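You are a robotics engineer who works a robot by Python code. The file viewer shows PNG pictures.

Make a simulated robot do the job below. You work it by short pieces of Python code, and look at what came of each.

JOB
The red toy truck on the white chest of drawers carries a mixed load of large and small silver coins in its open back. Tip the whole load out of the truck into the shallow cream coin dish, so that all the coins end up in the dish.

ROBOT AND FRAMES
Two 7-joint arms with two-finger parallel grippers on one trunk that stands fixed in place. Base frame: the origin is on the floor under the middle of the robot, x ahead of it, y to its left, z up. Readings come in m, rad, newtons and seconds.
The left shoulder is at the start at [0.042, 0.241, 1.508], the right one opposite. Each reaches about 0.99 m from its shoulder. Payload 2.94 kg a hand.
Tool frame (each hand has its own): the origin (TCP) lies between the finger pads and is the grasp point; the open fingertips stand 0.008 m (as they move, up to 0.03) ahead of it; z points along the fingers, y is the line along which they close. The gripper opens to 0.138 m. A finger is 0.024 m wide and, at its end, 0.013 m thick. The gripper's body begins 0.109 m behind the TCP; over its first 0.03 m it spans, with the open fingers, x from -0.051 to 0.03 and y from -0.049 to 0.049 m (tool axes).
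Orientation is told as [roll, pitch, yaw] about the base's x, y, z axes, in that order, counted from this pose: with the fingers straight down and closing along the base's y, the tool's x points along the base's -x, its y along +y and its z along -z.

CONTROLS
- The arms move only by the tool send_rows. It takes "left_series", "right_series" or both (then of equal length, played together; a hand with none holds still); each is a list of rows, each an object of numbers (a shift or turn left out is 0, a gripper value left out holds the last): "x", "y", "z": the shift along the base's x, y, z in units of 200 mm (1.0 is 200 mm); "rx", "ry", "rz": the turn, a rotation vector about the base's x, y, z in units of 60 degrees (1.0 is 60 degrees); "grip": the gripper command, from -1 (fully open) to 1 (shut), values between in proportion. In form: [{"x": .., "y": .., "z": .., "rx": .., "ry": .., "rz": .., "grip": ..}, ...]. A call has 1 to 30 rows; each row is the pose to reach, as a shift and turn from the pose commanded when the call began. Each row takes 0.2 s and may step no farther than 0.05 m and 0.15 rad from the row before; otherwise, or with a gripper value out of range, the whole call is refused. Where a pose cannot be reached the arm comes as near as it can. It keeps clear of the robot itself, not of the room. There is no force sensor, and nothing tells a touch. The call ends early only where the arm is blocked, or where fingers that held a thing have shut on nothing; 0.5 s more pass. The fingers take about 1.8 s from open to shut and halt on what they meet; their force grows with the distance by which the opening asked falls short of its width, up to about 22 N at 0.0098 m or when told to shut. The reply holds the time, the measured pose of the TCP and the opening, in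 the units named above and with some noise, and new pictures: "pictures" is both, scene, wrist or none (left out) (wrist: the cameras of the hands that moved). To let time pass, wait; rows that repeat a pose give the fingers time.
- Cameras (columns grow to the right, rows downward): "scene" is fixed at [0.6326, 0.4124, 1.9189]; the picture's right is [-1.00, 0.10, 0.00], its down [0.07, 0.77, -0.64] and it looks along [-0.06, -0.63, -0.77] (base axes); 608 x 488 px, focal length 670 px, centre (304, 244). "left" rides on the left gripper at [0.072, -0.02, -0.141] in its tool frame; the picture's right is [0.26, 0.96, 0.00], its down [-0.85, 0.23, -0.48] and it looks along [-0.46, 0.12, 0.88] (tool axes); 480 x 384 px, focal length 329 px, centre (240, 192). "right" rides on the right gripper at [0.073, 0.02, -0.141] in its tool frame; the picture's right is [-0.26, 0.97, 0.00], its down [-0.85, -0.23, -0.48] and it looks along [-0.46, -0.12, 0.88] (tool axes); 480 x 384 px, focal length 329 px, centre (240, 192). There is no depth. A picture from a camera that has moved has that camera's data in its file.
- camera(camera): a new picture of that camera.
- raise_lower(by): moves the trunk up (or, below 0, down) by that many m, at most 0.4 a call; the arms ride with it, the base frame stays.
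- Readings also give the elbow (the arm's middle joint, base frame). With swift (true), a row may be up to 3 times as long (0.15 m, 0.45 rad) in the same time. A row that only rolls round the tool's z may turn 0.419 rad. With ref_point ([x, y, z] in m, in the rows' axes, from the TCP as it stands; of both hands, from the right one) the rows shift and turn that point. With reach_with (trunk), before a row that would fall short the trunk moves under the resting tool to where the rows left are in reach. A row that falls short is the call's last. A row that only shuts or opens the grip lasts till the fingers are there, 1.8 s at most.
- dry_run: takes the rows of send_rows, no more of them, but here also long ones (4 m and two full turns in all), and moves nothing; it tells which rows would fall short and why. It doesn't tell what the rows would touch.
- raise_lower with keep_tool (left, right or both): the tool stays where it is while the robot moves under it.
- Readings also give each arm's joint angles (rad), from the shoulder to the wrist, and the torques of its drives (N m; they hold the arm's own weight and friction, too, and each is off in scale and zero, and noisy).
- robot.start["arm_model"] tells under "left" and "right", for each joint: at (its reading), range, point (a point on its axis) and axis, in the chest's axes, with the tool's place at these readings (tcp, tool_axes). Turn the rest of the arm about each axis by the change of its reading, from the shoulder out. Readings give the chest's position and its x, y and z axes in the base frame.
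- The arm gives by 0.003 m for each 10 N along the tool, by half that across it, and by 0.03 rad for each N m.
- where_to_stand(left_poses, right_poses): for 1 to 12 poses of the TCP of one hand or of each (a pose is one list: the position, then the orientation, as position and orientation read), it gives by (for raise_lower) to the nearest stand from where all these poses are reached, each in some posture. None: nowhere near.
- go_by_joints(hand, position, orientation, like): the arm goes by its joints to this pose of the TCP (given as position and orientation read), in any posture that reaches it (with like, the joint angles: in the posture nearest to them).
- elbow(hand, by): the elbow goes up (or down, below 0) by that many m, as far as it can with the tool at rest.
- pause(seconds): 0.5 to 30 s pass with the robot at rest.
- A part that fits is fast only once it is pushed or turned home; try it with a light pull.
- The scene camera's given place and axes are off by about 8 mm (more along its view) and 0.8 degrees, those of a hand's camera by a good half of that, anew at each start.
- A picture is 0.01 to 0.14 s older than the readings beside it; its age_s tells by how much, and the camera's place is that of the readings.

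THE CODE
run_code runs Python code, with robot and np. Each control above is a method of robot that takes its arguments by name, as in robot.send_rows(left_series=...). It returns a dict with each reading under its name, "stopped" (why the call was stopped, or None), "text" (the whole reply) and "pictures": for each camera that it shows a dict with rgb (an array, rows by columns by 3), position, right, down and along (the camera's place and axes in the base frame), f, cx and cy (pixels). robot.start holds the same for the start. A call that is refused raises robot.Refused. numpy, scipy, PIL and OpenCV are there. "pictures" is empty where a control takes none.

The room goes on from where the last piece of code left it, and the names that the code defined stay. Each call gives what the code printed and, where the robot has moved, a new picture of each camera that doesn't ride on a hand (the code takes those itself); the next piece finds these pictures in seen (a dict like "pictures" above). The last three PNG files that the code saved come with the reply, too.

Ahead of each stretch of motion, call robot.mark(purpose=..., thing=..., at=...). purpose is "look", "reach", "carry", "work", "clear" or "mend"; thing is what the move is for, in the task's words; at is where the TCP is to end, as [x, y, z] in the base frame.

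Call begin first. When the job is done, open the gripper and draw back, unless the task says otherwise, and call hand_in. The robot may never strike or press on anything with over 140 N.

Request:
begin()

```text
The code runs in /workdir/runs/start0.
clock: 0.0
left_position: [0.5718, 0.1333, 1.5401]
left_orientation: [0.001, 0.001, -0.002]
left_finger_gap: 0.1379
left_joint angles: [1.817, 0.867, -1.03, 1.513, 1.939, -1.972, 1.159]
left_joint torques: [26.87, 6.15, 10.95, -2.35, -0.9, -0.1, 0.1]
left_elbow: [0.3583, 0.3853, 1.6539]
right_position: [0.4752, -0.2668, 1.5422]
right_orientation: [-0.001, 0.001, -0.002]
right_finger_gap: 0.1378
right_joint angles: [1.731, 1.26, -1.073, 1.524, -1.222, 2.011, -2.389]
right_joint torques: [20.46, 3.13, 6.91, -2.63, 1.51, -0.06, -0.03]
right_elbow: [0.271, -0.5038, 1.641]
trunk travel left (down, up): [-0.652, 0.082]
chest position: [0.0005, -0.0007, 1.4818]
chest axes: [[1.0, -0.0004, -0.0019], [0.0004, 1.0, 0.0001], [0.0019, -0.0001, 1.0]]
at 0 s; pictures: scene
```

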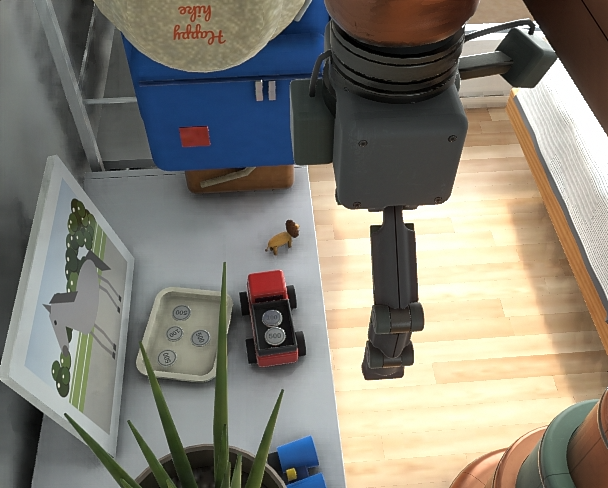

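```python
from PIL import Image
import cv2, json
print(robot.start.keys())
print(robot.start['arm_model'])
def save(p,name,scale=1,crop=None):
    im=Image.fromarray(p['rgb'] if isinstance(p,dict) else p)
    if crop: im=im.crop(crop)
    if scale!=1: im=im.resize((int(im.width*scale),int(im.height*scale)),Image.LANCZOS)
    im.save(name)
S0=robot.camera(camera='scene')['pictures']['scene']
L0=robot.camera(camera='left')['pictures']['left']
R0=robot.camera(camera='right')['pictures']['right']
for p in (S0,L0,R0): print({k:v for k,v in p.items() if k!='rgb'})
save(S0,'s.png',4,(120,200,350,420))
save(L0,'l.png',2);save(R0,'r.png',2)
```

```text
dict_keys(['stopped', 'text', 'clock', 'left_position', 'left_orientation', 'left_finger_gap', 'left_joint angles', 'left_joint torques', 'left_elbow', 'right_position', 'right_orientation', 'right_finger_gap', 'right_joint angles', 'right_joint torques', 'right_elbow', 'trunk travel left (down, up)', 'chest position', 'chest axes', 'pictures', 'arm_model'])
{'left': {'at': [1.81689, 0.86778, -1.02922, 1.5132, 1.93976, -1.97135, 1.1596], 'range': [[-1.15192, 2.96706], [-0.40143, 2.56563], [-2.56563, 2.56563], [0.03491, 2.51327], [-2.86234, 2.86234], [-2.00713, 2.00713], [-3.00197, 3.00197]], 'point': [[0.0195, 0.1751, 0.0001], [0.0407, 0.241, 0.0261], [0.1325, 0.2919, 0.066], [0.357, 0.3831, 0.1709], [0.423, 0.3057, 0.2247], [0.5694, 0.1337, 0.3168], [0.5695, 0.1336, 0.2618]], 'axis': [[0.0001, -0.9554, -0.2954], [-0.2439, -0.2865, 0.9265], [-0.8176, -0.4531, -0.3553], [0.4778, -0.1896, -0.8577], [-0.3678, 0.8435, -0.3914], [-0.9164, -0.4003, -0.0015], [-0.002, 0.0008, 1.0]], 'slides': [False, False, False, False, False, False, False], 'tcp': [0.5699, 0.1335, 0.0598], 'tool_axes': [[-1.0, -0.0006, -0.002], [-0.0006, 1.0, -0.0008],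 [0.002, -0.0008, -1.0]]}, 'right': {'at': [1.73224, 1.26048, -1.0732, 1.52385, -1.22138, 2.00992, -2.38848], 'range': [[-1.15192, 2.96706], [-0.40143, 2.56563], [-2.56563, 2.56563], [0.03491, 2.51327], [-2.86234, 2.86234], [-2.00713, 2.00713], [-3.00197, 3.00197]], 'point': [[0.0195, -0.1748, 0.0002], [0.0411, -0.2412, 0.0244], [0.1046, -0.3261, 0.0615], [0.2729, -0.5034, 0.1612], [0.3629, -0.4599, 0.2183], [0.4731, -0.2667, 0.3185], [0.4733, -0.2667, 0.2635]], 'axis': [[-0.0001, -0.9553, 0.2956], [0.161, -0.2918, -0.9428], [0.5656, -0.7556, 0.3304], [-0.5276, -0.0236, 0.8492], [0.6597, 0.6184, 0.427], [-0.6835, 0.73, -0.0013], [0.0023, 0.0005, -1.0]], 'slides': [False, False, False, False, False, False, False], 'tcp': [0.4737, -0.2666, 0.0615], 'tool_axes': [[-1.0, 0.0005, -0.0023], [0.0005, 1.0, 0.0005], [0.0023, 0.0005, -1.0]]}}
{'position': array([0.6326, 0.4124, 1.9189]), 'right': array([-0.9953,  0.0965,  0.    ]), 'down': array([ 0.0745,  0.7681, -0.6359]), 'along': array([-0.0614, -0.633 , -0.7717]), 'f': 670.4, 'cx': 304.0, 'cy': 244.0, 'age_s': 0.028}
{'position': array([0.4989, 0.1131, 1.6816]), 'right': array([-2.638e-01,  9.646e-01,  6.000e-04]), 'down': array([0.8483, 0.2318, 0.4761]), 'along': array([ 0.4591,  0.1261, -0.8794]), 'f': 328.8, 'cx': 240.0, 'cy': 192.0, 'age_s': 0.039}
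{'position': array([ 0.4019, -0.2477,  1.6821]), 'right': array([2.624e-01, 9.649e-01, 6.000e-04]), 'down': array([ 0.8487, -0.2311,  0.4757]), 'along': array([ 0.4592, -0.1243, -0.8796]), 'f': 328.8, 'cx': 240.0, 'cy': 192.0, 'age_s': 0.044}
at 0 s; pictures: s.png, l.png, r.png
```

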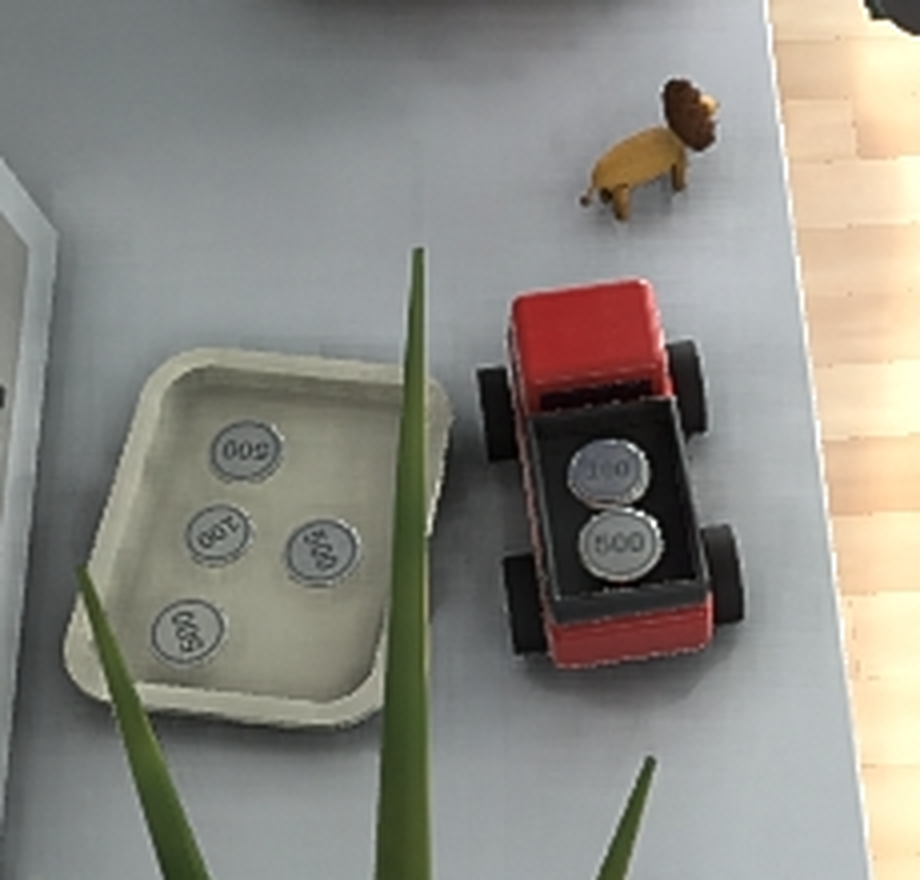

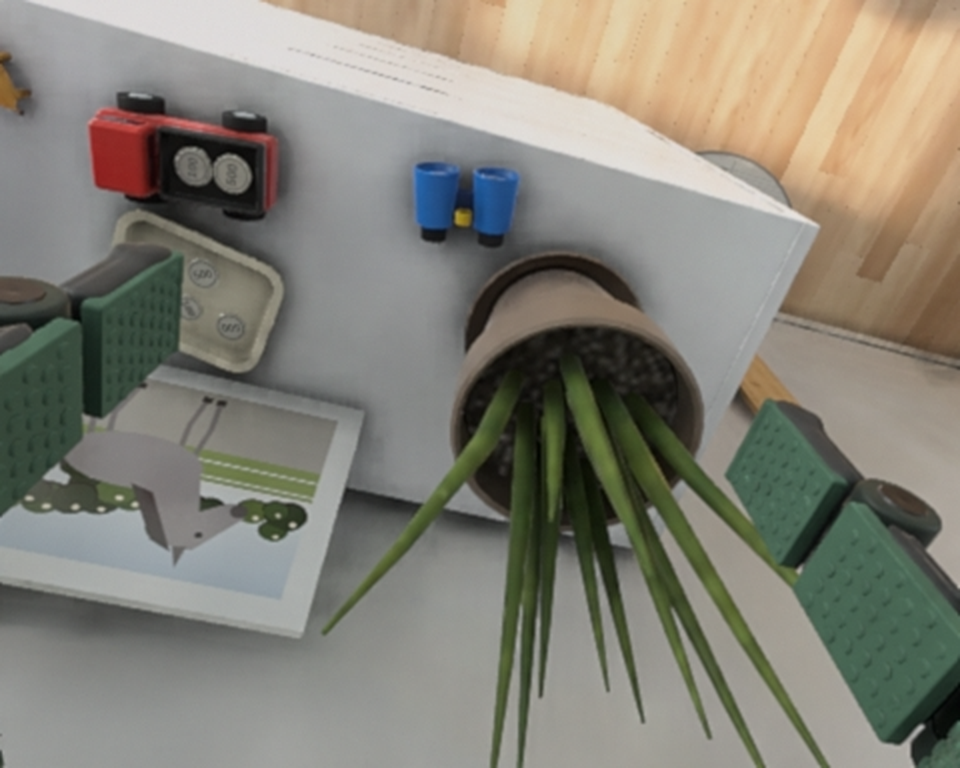

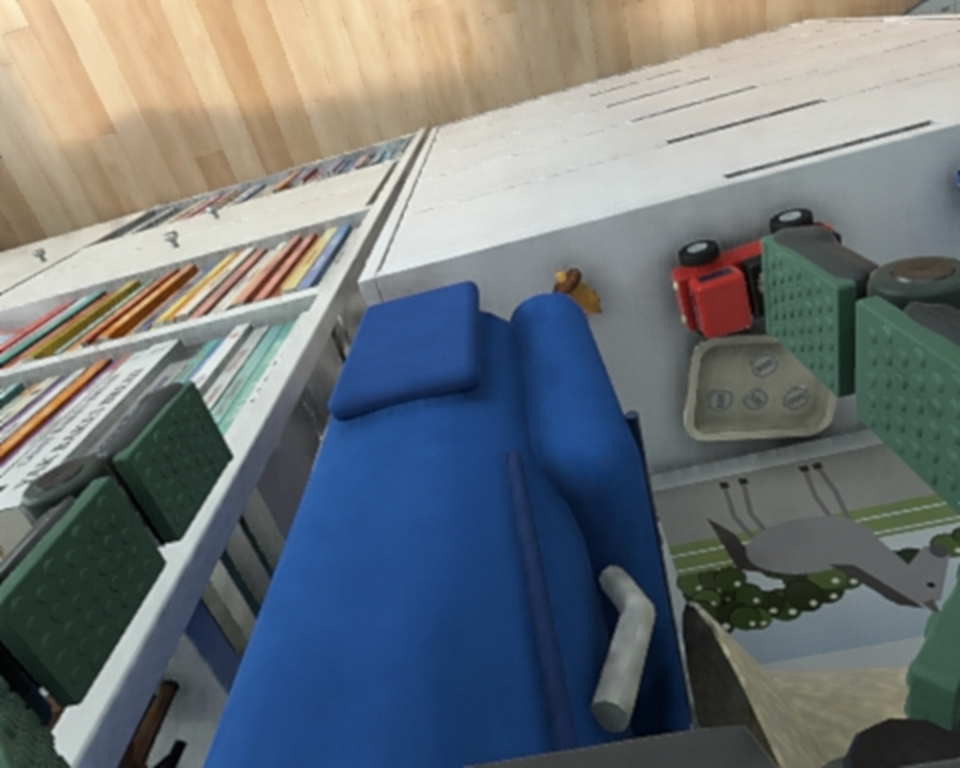

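```python
def grid(p,name,crop,scale,step=10):
    from PIL import ImageDraw
    im=Image.fromarray(p['rgb']).crop(crop); im=im.resize((im.width*scale,im.height*scale),Image.BICUBIC)
    d=ImageDraw.Draw(im)
    for x in range((crop[0]//step+1)*step,crop[2],step):
        X=(x-crop[0]+0.5)*scale; d.line([(X,0),(X,8)],fill=(255,255,0)); d.text((X+2,8),str(x),fill=(255,255,0))
        for y in range((crop[1]//step+1)*step,crop[3],step):
            Y=(y-crop[1]+0.5)*scale; d.point((X,Y),fill=(255,255,0)); d.point((X+1,Y),fill=(0,0,255))
    for y in range((crop[1]//step+1)*step,crop[3],step):
        Y=(y-crop[1]+0.5)*scale; d.line([(0,Y),(8,Y)],fill=(255,255,0)); d.text((10,Y-4),str(y),fill=(255,255,0))
    im.save(name)
grid(S0,'s.png',(220,255,330,385),8)
grid(L0,'l.png',(30,30,160,140),8)
grid(R0,'r.png',(320,90,440,230),7)
```

```text
at 0 s; pictures: s.png, l.png, r.png
```

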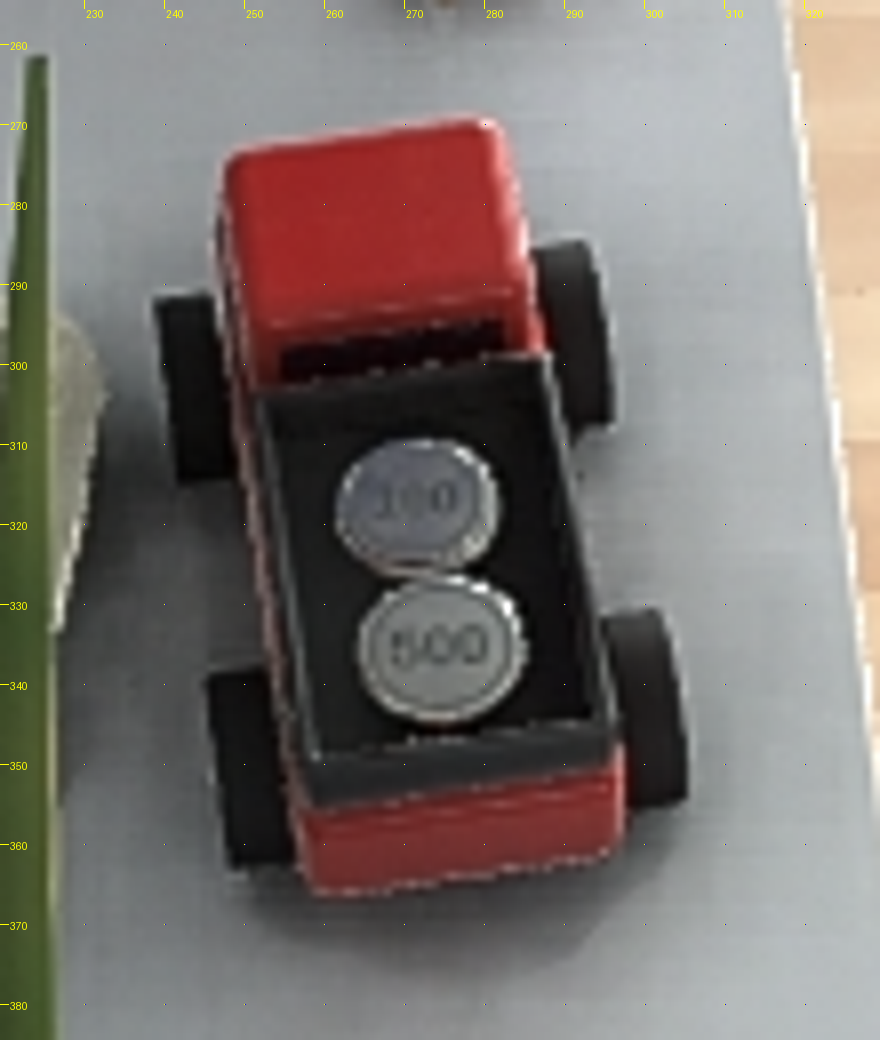

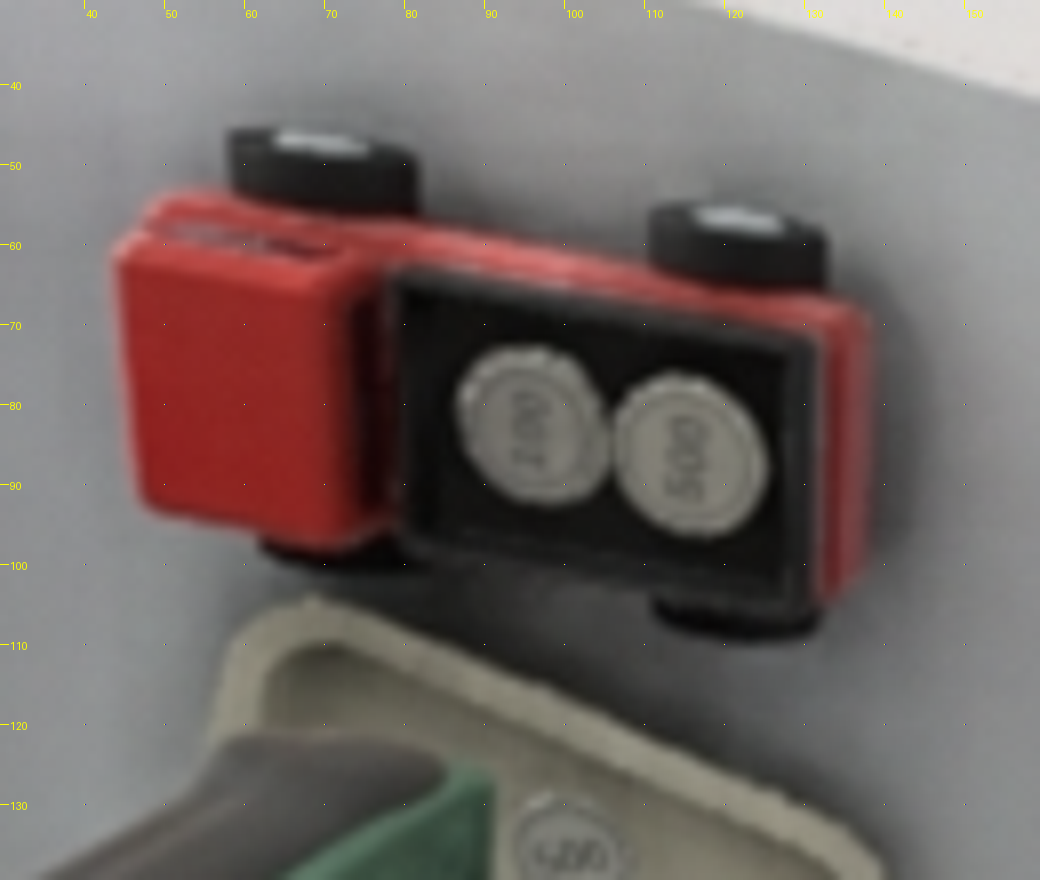

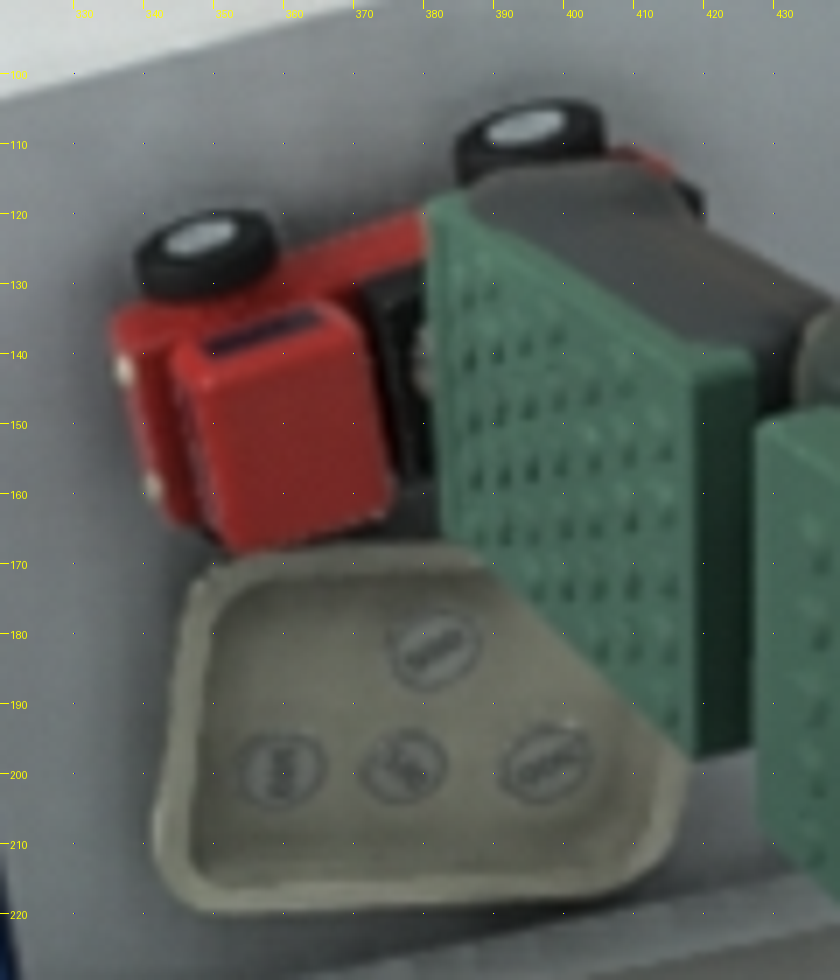

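```python
np.set_printoptions(precision=4,suppress=True)
def ray(p,uv):
    d=p['along']+p['right']*(uv[0]-p['cx'])/p['f']+p['down']*(uv[1]-p['cy'])/p['f']
    return np.array(p['position']),d/np.linalg.norm(d)
def proj(p,X):
    v=np.array(X)-p['position']; z=v@p['along']
    return np.stack([p['cx']+p['f']*(v@p['right'])/z,p['cy']+p['f']*(v@p['down'])/z],-1)
def tri(obs):
    A=np.zeros((3,3));b=np.zeros(3)
    for p,uv in obs:
        o,d=ray(p,uv);M=np.eye(3)-np.outer(d,d);A+=M;b+=M@o
    X=np.linalg.solve(A,b)
    return X,[ (proj(p,X)-uv).round(1) for p,uv in obs]
def onz(p,uv,z):
    o,d=ray(p,uv);return o+d*(z-o[2])/d[2]
print('c100',tri([(S0,(271.4,317)),(L0,(95.5,82.5))]))
print('c500',tri([(S0,(274.6,335.2)),(L0,(115.5,86.3))]))
print('dish 500 a',tri([(S0,(200.2,337.6)),(L0,(100.7,136)),(R0,(381.5,182.3))]))
print('dish 500 b',tri([(S0,(166.6,357.6)),(L0,(114.8,163.2)),(R0,(397.6,198.8))]))
print('dish 100',tri([(S0,(174.1,333.3)),(R0,(377.2,199))]))
print('dish 500 c',tri([(S0,(181.3,312.3)),(R0,(359.8,199.4))]))
print('hubF',tri([(L0,(69.5,47.2)),(R0,(348,123.4))]))
print('hubR',tri([(L0,(121.7,56.8)),(R0,(394.7,107.6))]))
print('bed rear near corner',tri([(S0,(294.5,344)),(L0,(130,72.5))]))
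print('bed rear far corner',tri([(S0,(258.5,349)),(L0,(129,105))]))
print('bed front near corner',tri([(S0,(287.5,299)),(L0,(78.5,63.5)),(R0,(372,131.5))]))
print('cab top center',tri([(S0,(266,281.5)),(L0,(58,79)),(R0,(361.5,153))]))
save(S0,'s.png',2)
grid(S0,'s2.png',(120,270,250,395),8)
grid(L0,'l.png',(40,90,190,230),6)
```

```text
c100 (array([ 0.6297, -0.055 ,  1.2121]), [array([-1.1, -1.1]), array([ 1.2, -0.8])])
c500 (array([ 0.6276, -0.0282,  1.2118]), [array([-1.1, -1.1]), array([ 1.1, -0.8])])
dish 500 a (array([ 0.7286, -0.068 ,  1.1516]), [array([-3.1,  1.3]), array([-1.9, -3.6]), array([1.7, 0.5])])
dish 500 b (array([ 0.7718, -0.0412,  1.1521]), [array([-3. ,  1.6]), array([-2. , -3.6]), array([1.9, 0.8])])
dish 100 (array([ 0.7598, -0.0805,  1.1511]), [array([-0.3, -0.2]), array([ 0.1, -0.3])])
dish 500 c (array([ 0.7507, -0.1122,  1.153 ]), [array([-0.4, -0.3]), array([ 0.1, -0.4])])
hubF (array([ 0.6044, -0.1176,  1.1516]), [array([ 0.7, -1.7]), array([-0.1,  1.7])])
hubR (array([ 0.5976, -0.042 ,  1.1517]), [array([ 0.7, -1.5]), array([-0.2,  1.6])])
bed rear near corner (array([ 0.604 , -0.0107,  1.215 ]), [array([-0.7, -0.6]), array([ 0.6, -0.5])])
bed rear far corner (array([ 0.6476, -0.0067,  1.217 ]), [array([-0.6, -0.6]), array([ 0.6, -0.4])])
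bed front near corner (array([ 0.6105, -0.0907,  1.1926]), [array([-3.7,  1.2]), array([-1.8, -5.3]), array([1.6, 0.7])])
cab top center (array([ 0.6364, -0.1129,  1.2043]), [array([-3.3,  1.4]), array([-2.2, -4.9]), array([1.6, 0.8])])
at 0 s; pictures: s.png, s2.png, l.png
```

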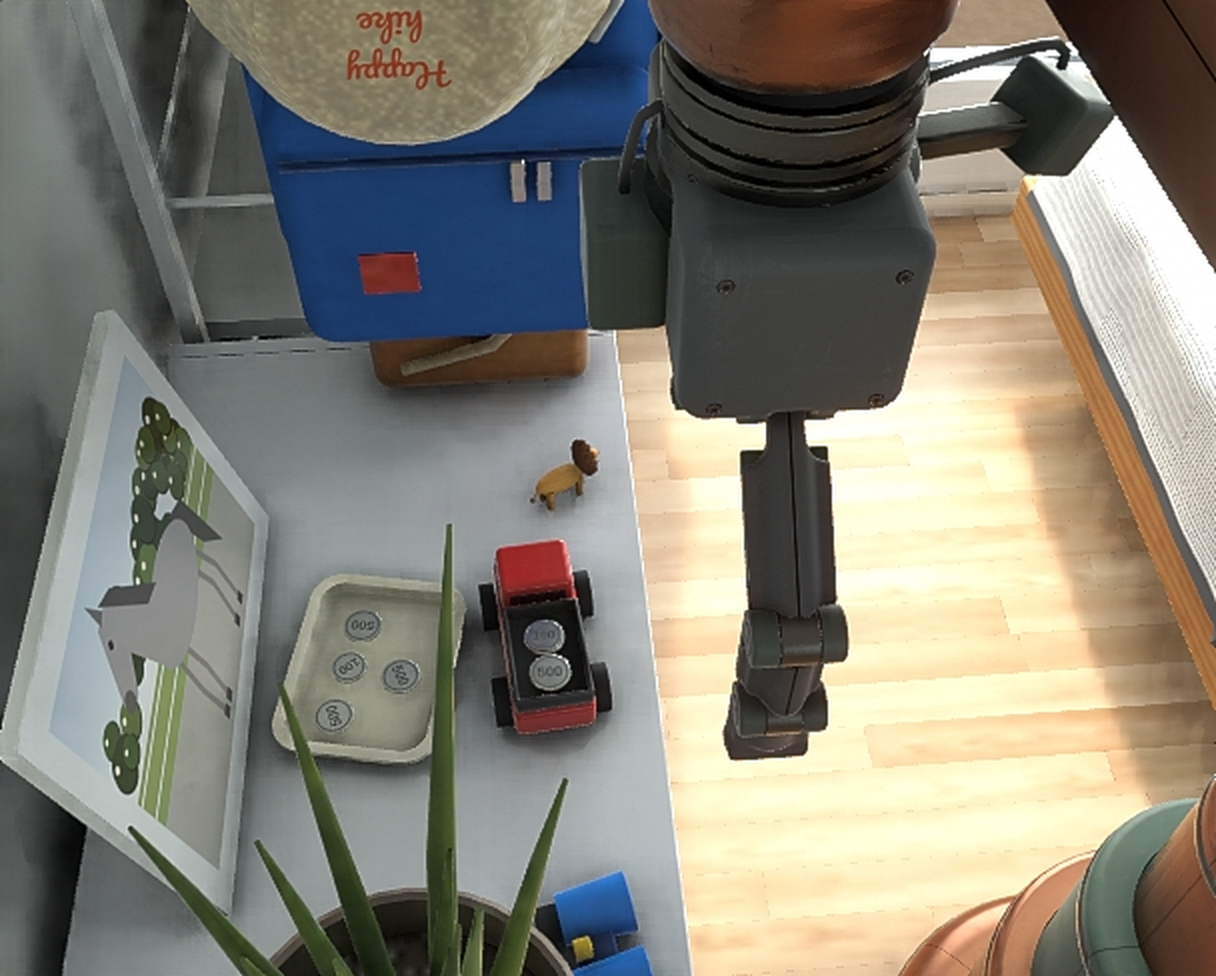

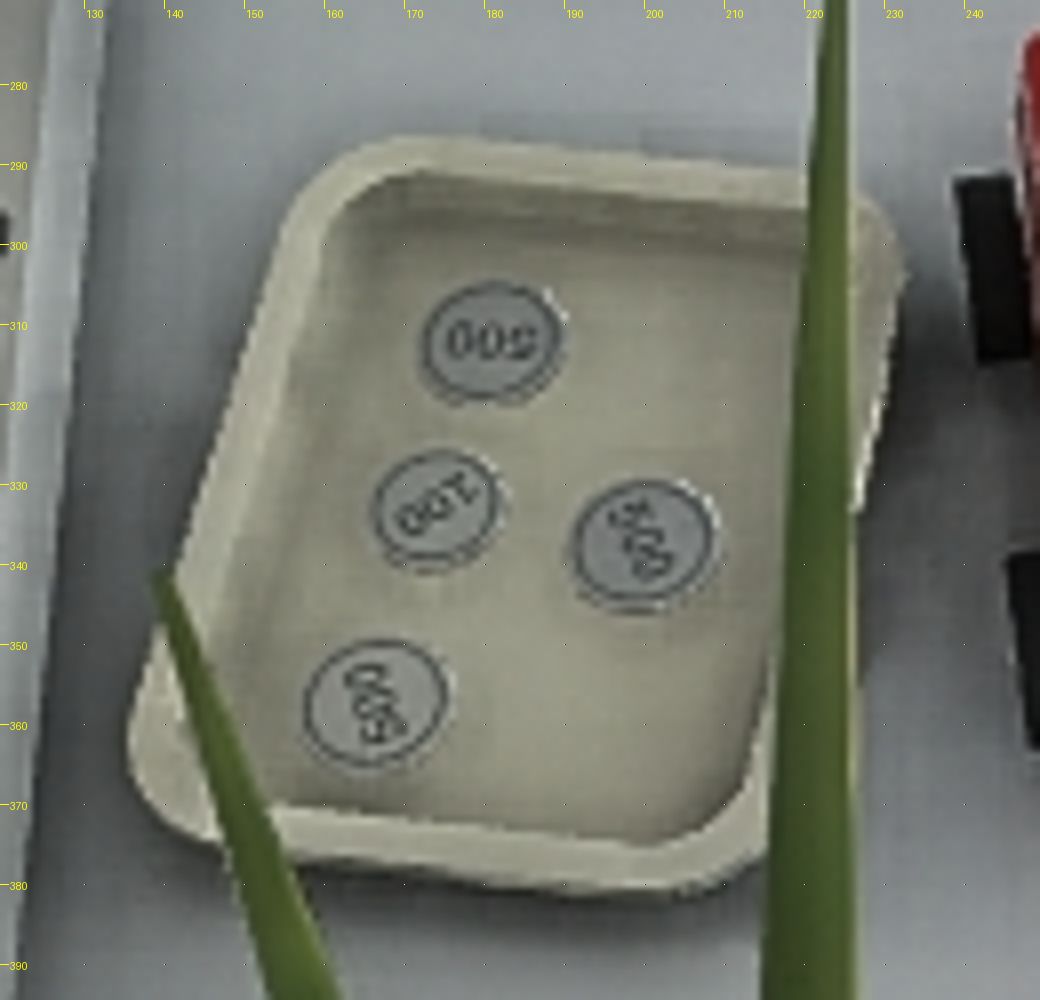

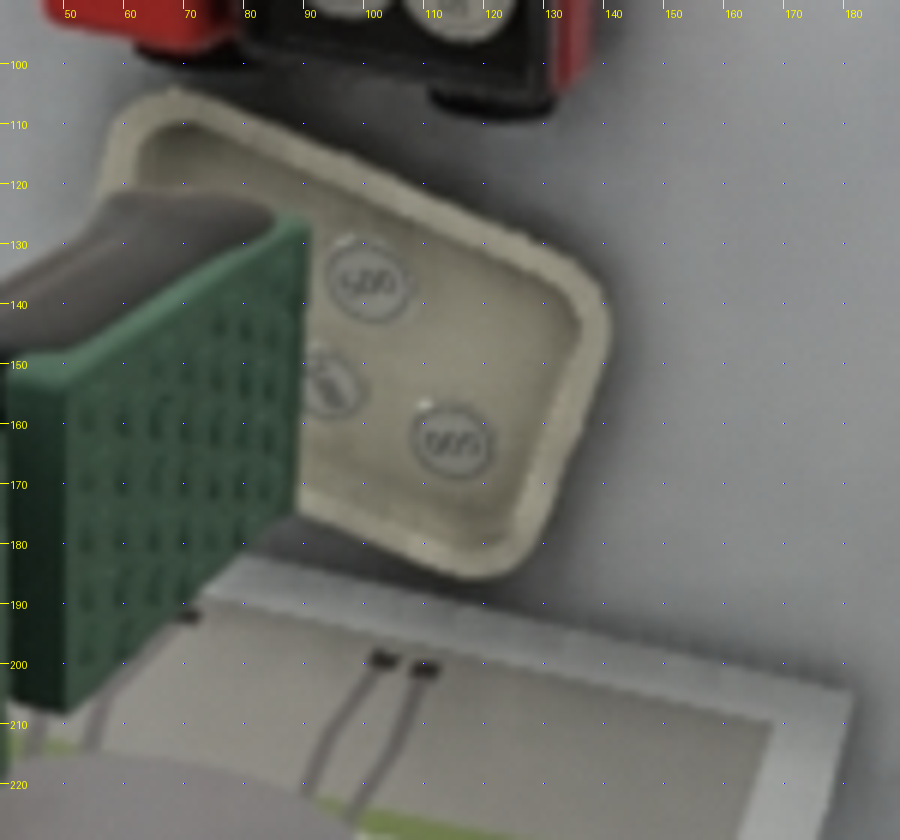

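```python
grid(S0,'s.png',(0,140,200,488),4,20)
grid(L0,'l.png',(0,160,200,330),6,10)
grid(R0,'r.png',(260,120,480,384),5,10)
```

```text
at 0 s; pictures: s.png, l.png, r.png
```

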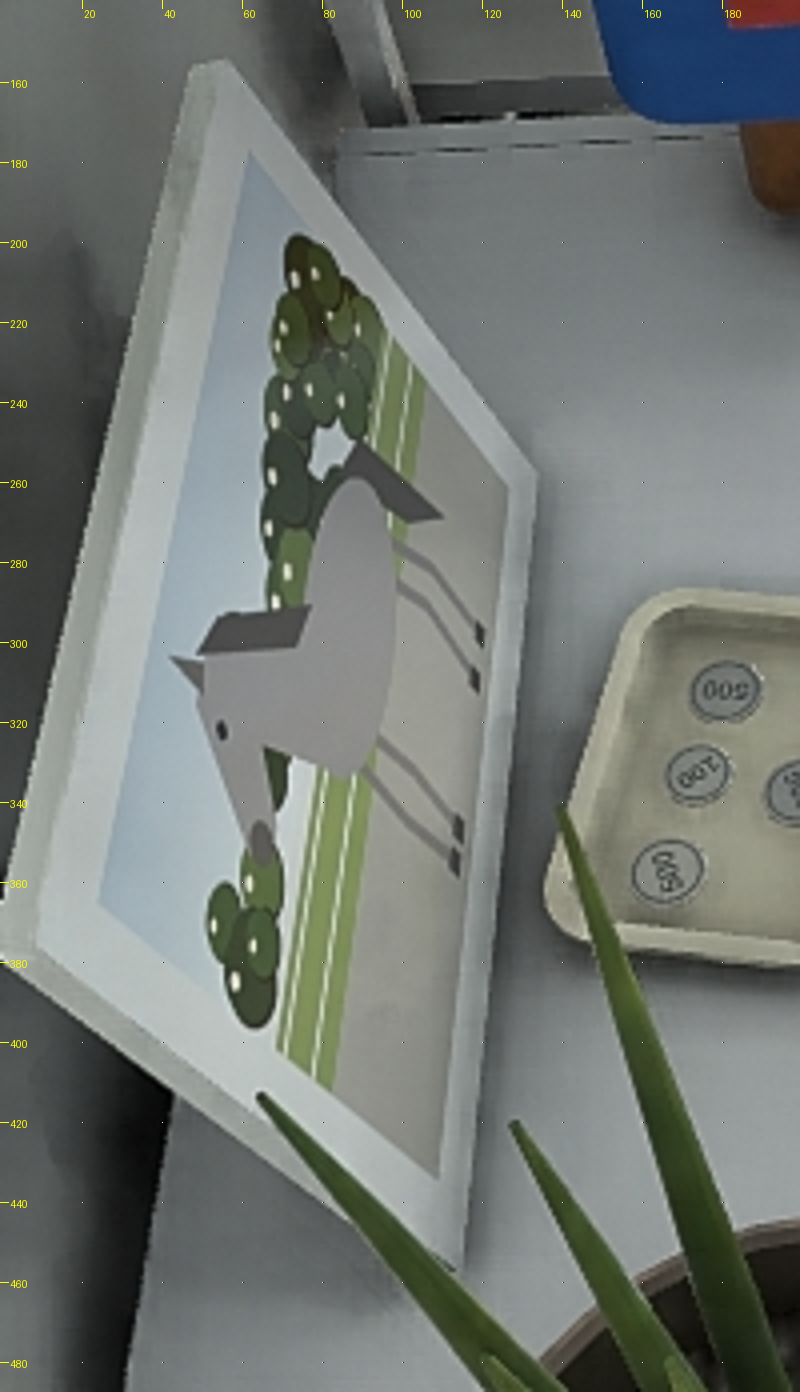

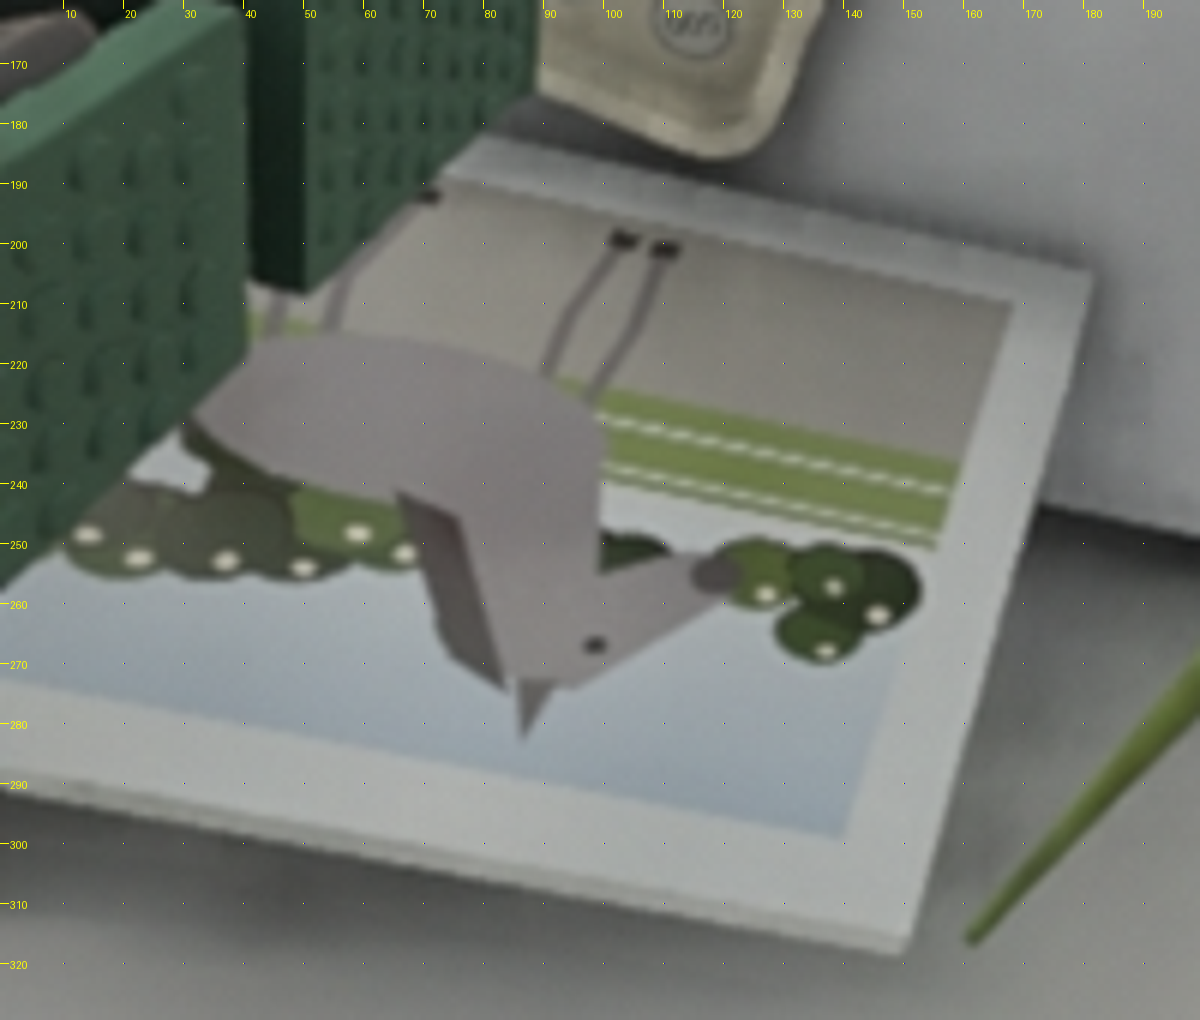

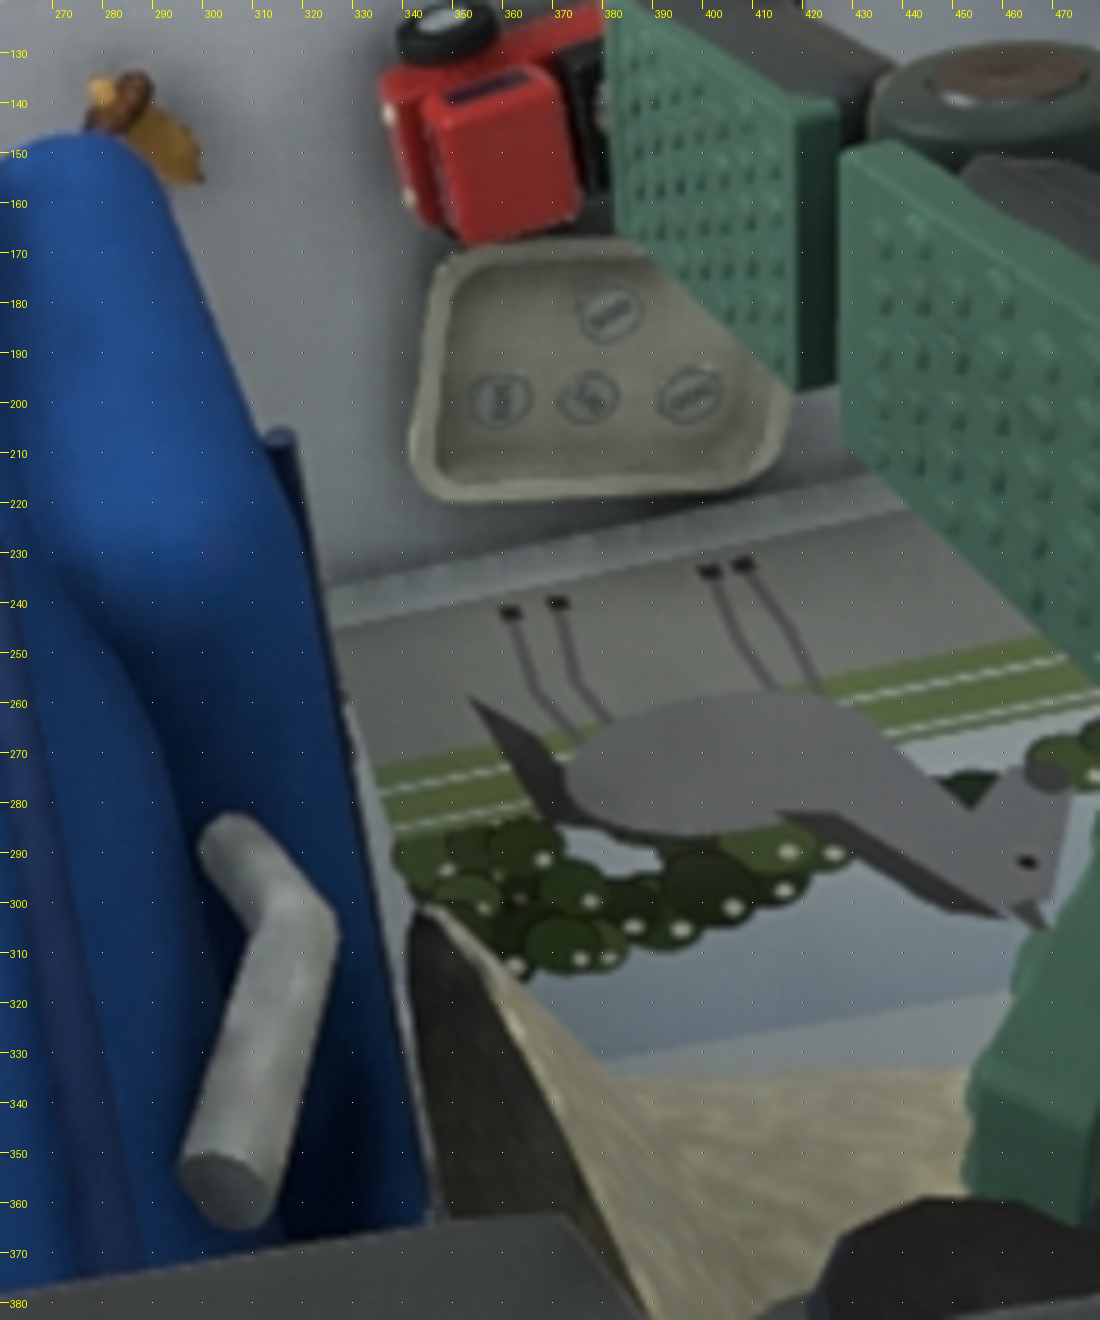

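```python
grid(S0,'s.png',(70,0,350,270),4,20)
grid(S0,'s2.png',(130,370,360,488),5,10)
grid(L0,'l.png',(150,60,420,384),4,20)
```

```text
at 0 s; pictures: s.png, s2.png, l.png
```

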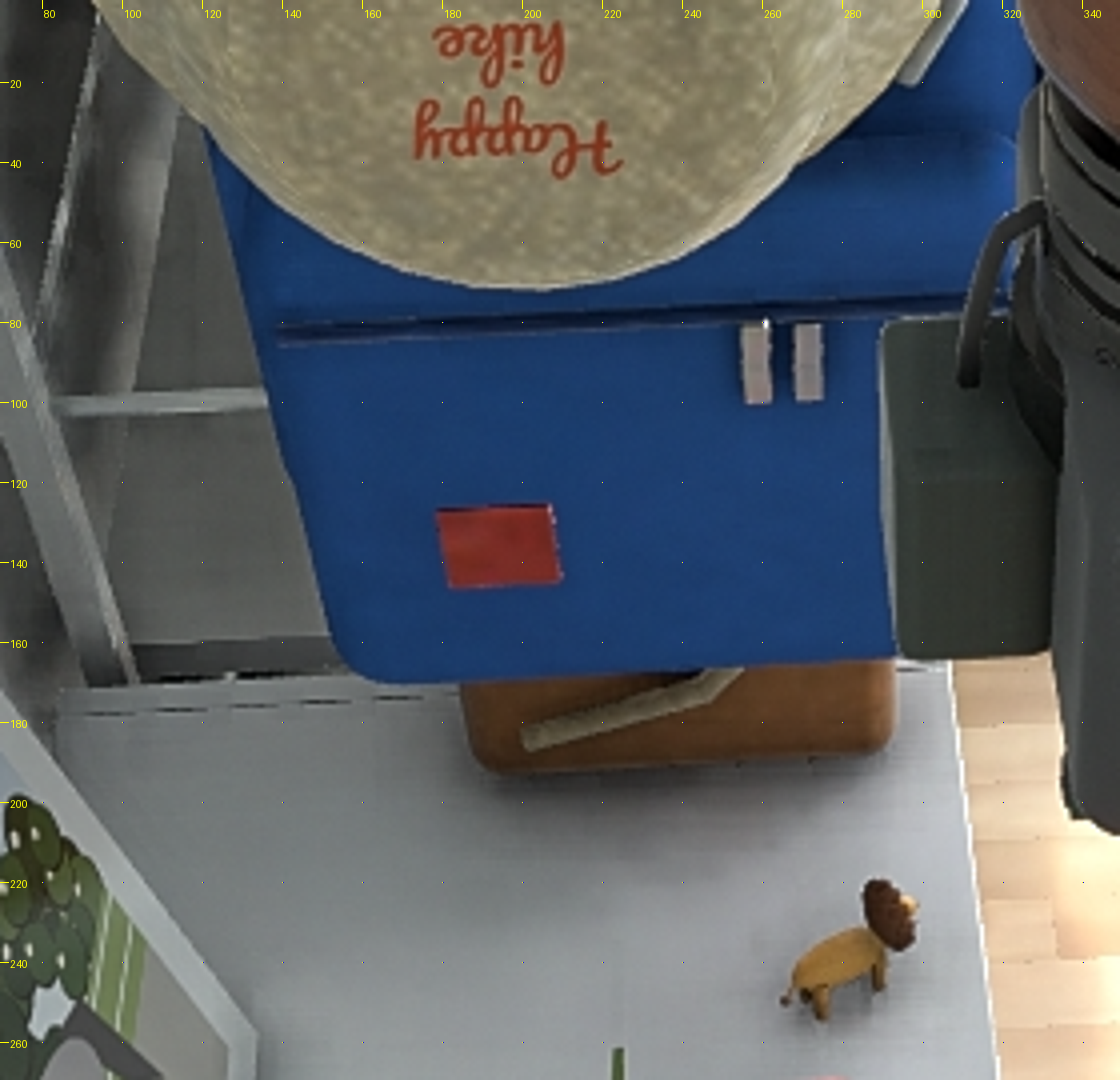

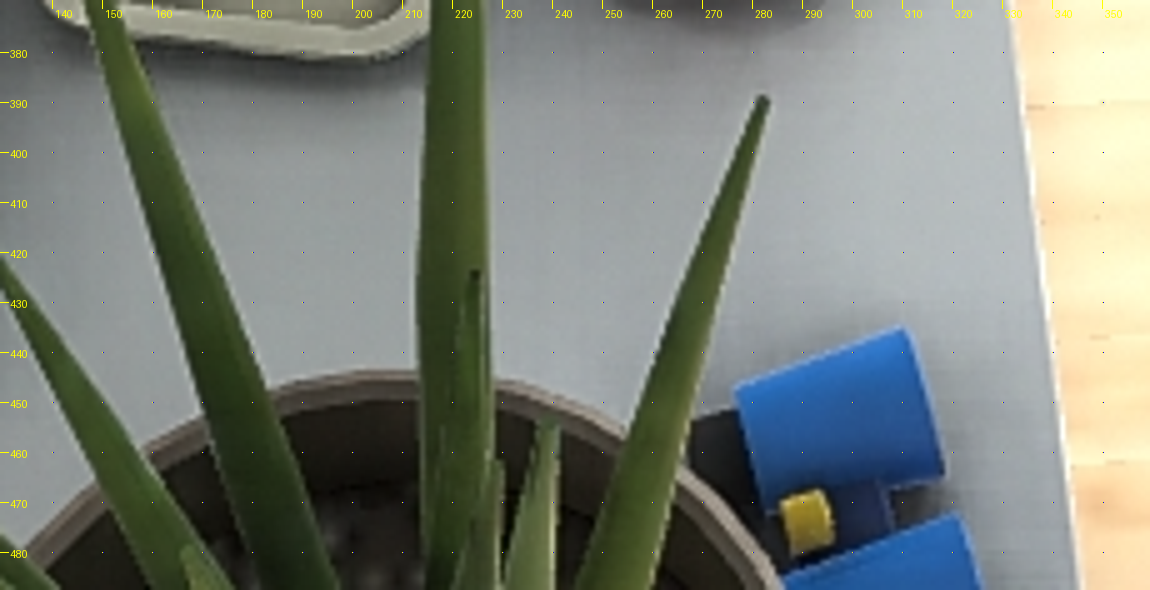

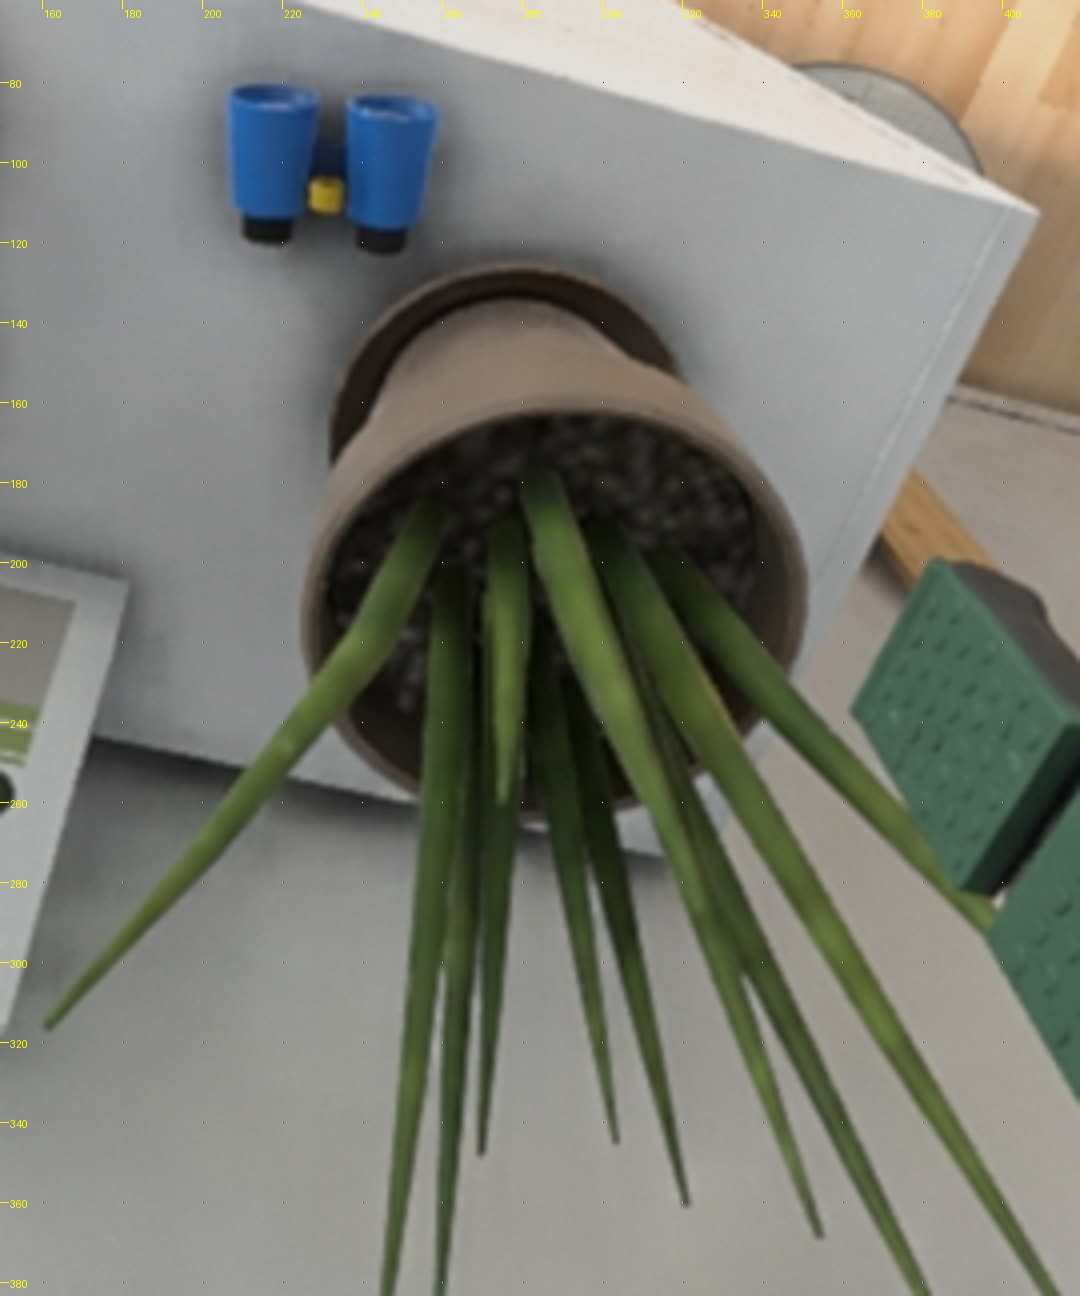

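```python
from scipy.optimize import least_squares
from scipy.spatial.transform import Rotation as Rot
def g(px,py,crop,sc): return (px/sc+crop[0]-0.5,py/sc+crop[1]-0.5)
sA=lambda x,y:g(x,y,(0,140),4); lA=lambda x,y:g(x,y,(0,160),6); rA=lambda x,y:g(x,y,(260,120),5)
sB=lambda x,y:g(x,y,(70,0),4); sC=lambda x,y:g(x,y,(130,370),5); lB=lambda x,y:g(x,y,(150,60),4)
sD=lambda x,y:g(x,y,(120,270),8); lD=lambda x,y:g(x,y,(40,90),6)
OBS={
'c100':{'S':(271.4,317),'L':(95.5,82.5)},
'c500':{'S':(274.6,335.2),'L':(115.5,86.3)},
'da':{'S':sD(643,541),'L':lD(368,284),'R':(381.5,182.3)},
'db':{'S':sD(376,703),'L':lD(452,442),'R':(397.6,198.8)},
'dd':{'S':sD(436,510),'R':(377.2,199)},
'dc':{'S':sD(492,342),'R':(359.8,199.4)},
'hubF':{'L':(69.5,47.2),'R':(348,123.4)},
'hubR':{'L':(121.7,56.8),'R':(394.7,107.6)},
'hoof1':{'S':sA(454,862),'L':lA(665,250),'R':rA(743,565)},
'hoof2':{'S':sA(458,827),'L':lA(624,241),'R':rA(710,572)},
'hoof3':{'S':sA(474,679),'R':rA(558,603)},
'hoof4':{'S':sA(480,634),'R':rA(511,613)},
'eye':{'S':sA(222,731),'L':lA(595,645),'R':rA(1027,862)},
'dot1':{'S':sA(288,571),'L':lA(357,533),'R':rA(789,851)},
'dot2':{'S':sA(275.5,601),'L':lA(405,553),'R':rA(834,853)},
'dot3':{'S':sA(269,527),'L':lA(304,567),'R':rA(784,890)},
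'dot4':{'S':sA(272.5,475),'L':lA(226,561),'R':rA(734,907)},
'dot5':{'S':sA(274.5,419),'L':lA(138,558),'R':rA(681,929)},
'dot6':{'S':sA(287,393),'L':lA(87,535),'R':rA(634,926)},
'dot7':{'S':sA(249.5,883),'L':lA(766,594)},
'dot8':{'S':sA(214,926),'L':lA(826,651)},
'dot9':{'S':sA(235,981),'L':lA(878,615)},
'dot10':{'S':sA(341,400),'R':rA(543,860)},
'pic_in_bl':{'S':sA(439,1178),'L':lA(1014,304)},
'pic_in_tl':{'S':sA(99,903),'L':lA(844,839)},
'knob':{'S':sC(807,520),'L':lB(325,195)},
'leaf1':{'S':(223.8,262),'L':lB(47,1026)},
'leaf2':{'S':sC(763,99),'L':lB(502,800)},
'snout':{'S':sB(908,905),'R':rA(101,91)},
'bedcorner':{'S':(287.5,299),'L':(78.5,63.5),'R':(372,131.5)},
}
CAM0={'S':S0,'L':L0,'R':R0}
def adj(p,d):
    q=dict(p);R=Rot.from_rotvec(d[3:6]).as_matrix()
    q['position']=p['position']+d[:3]
    for k in('right','down','along'): q[k]=R@p[k]
    q['cx']=p['cx']-0.5;q['cy']=p['cy']-0.5
    return q
# chest front edge, subpixel
def edge(p,a,b,n=12,w=5):
    im=cv2.cvtColor(p['rgb'],cv2.COLOR_RGB2GRAY).astype(np.float32)
    from scipy.ndimage import map_coordinates
    a=np.array(a,float);b=np.array(b,float);t=(b-a)/np.linalg.norm(b-a);nn=np.array([-t[1],t[0]]);out=[]
    for s in np.linspace(0,1,n):
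        c=a+(b-a)*s;u=np.arange(-w,w+.01,.25)
        pr=np.mean([map_coordinates(im,[(c+k*t)[1]+u*nn[1],(c+k*t)[0]+u*nn[0]],order=3) for k in(-2,-1,0,1,2)],0)
        gr=np.abs(np.gradient(pr));out.append(c+nn*u[np.argmax(gr)])
    return np.array(out)
EF={'S':edge(S0,(308,180),(344,480),w=3),'L':edge(L0,(30,5),(390,108),w=5),'R':edge(R0,(210,131),(470,65),w=4)}
print(EF)
```

```text
{'S': array([[308.9929, 179.8809],
       [312.5138, 207.1238],
       [314.5455, 234.5455],
       [317.57  , 261.848 ],
       [321.0909, 289.0909],
       [324.3636, 316.3636],
       [327.3881, 343.6661],
       [331.1573, 370.8793],
       [334.43  , 398.152 ],
       [337.4545, 425.4545],
       [341.2237, 452.6677],
       [344.4964, 479.9404]]), 'L': array([[ 31.3066,   0.4332],
       [ 62.796 ,  14.1233],
       [ 95.4545,  23.7273],
       [128.2506,  32.8506],
       [160.9779,  42.2142],
       [193.7051,  51.5778],
       [226.5699,  60.4608],
       [259.1597,  70.3051],
       [292.0245,  79.188 ],
       [324.6142,  89.0324],
       [357.4103,  98.1557],
       [390.1375, 107.5193]]), 'R': array([[210.3076, 132.2116],
       [233.9439, 126.2116],
       [257.5188, 119.9693],
       [281.0936, 113.7269],
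       [304.6685, 107.4846],
       [328.2433, 101.2423],
       [351.8797,  95.2423],
       [374.6549,  85.8499],
       [398.2298,  79.6076],
       [421.7431,  73.123 ],
       [445.3795,  67.123 ],
       [469.754 ,  64.0307]])}
at 0 s; pictures: none, as the robot has not moved
```

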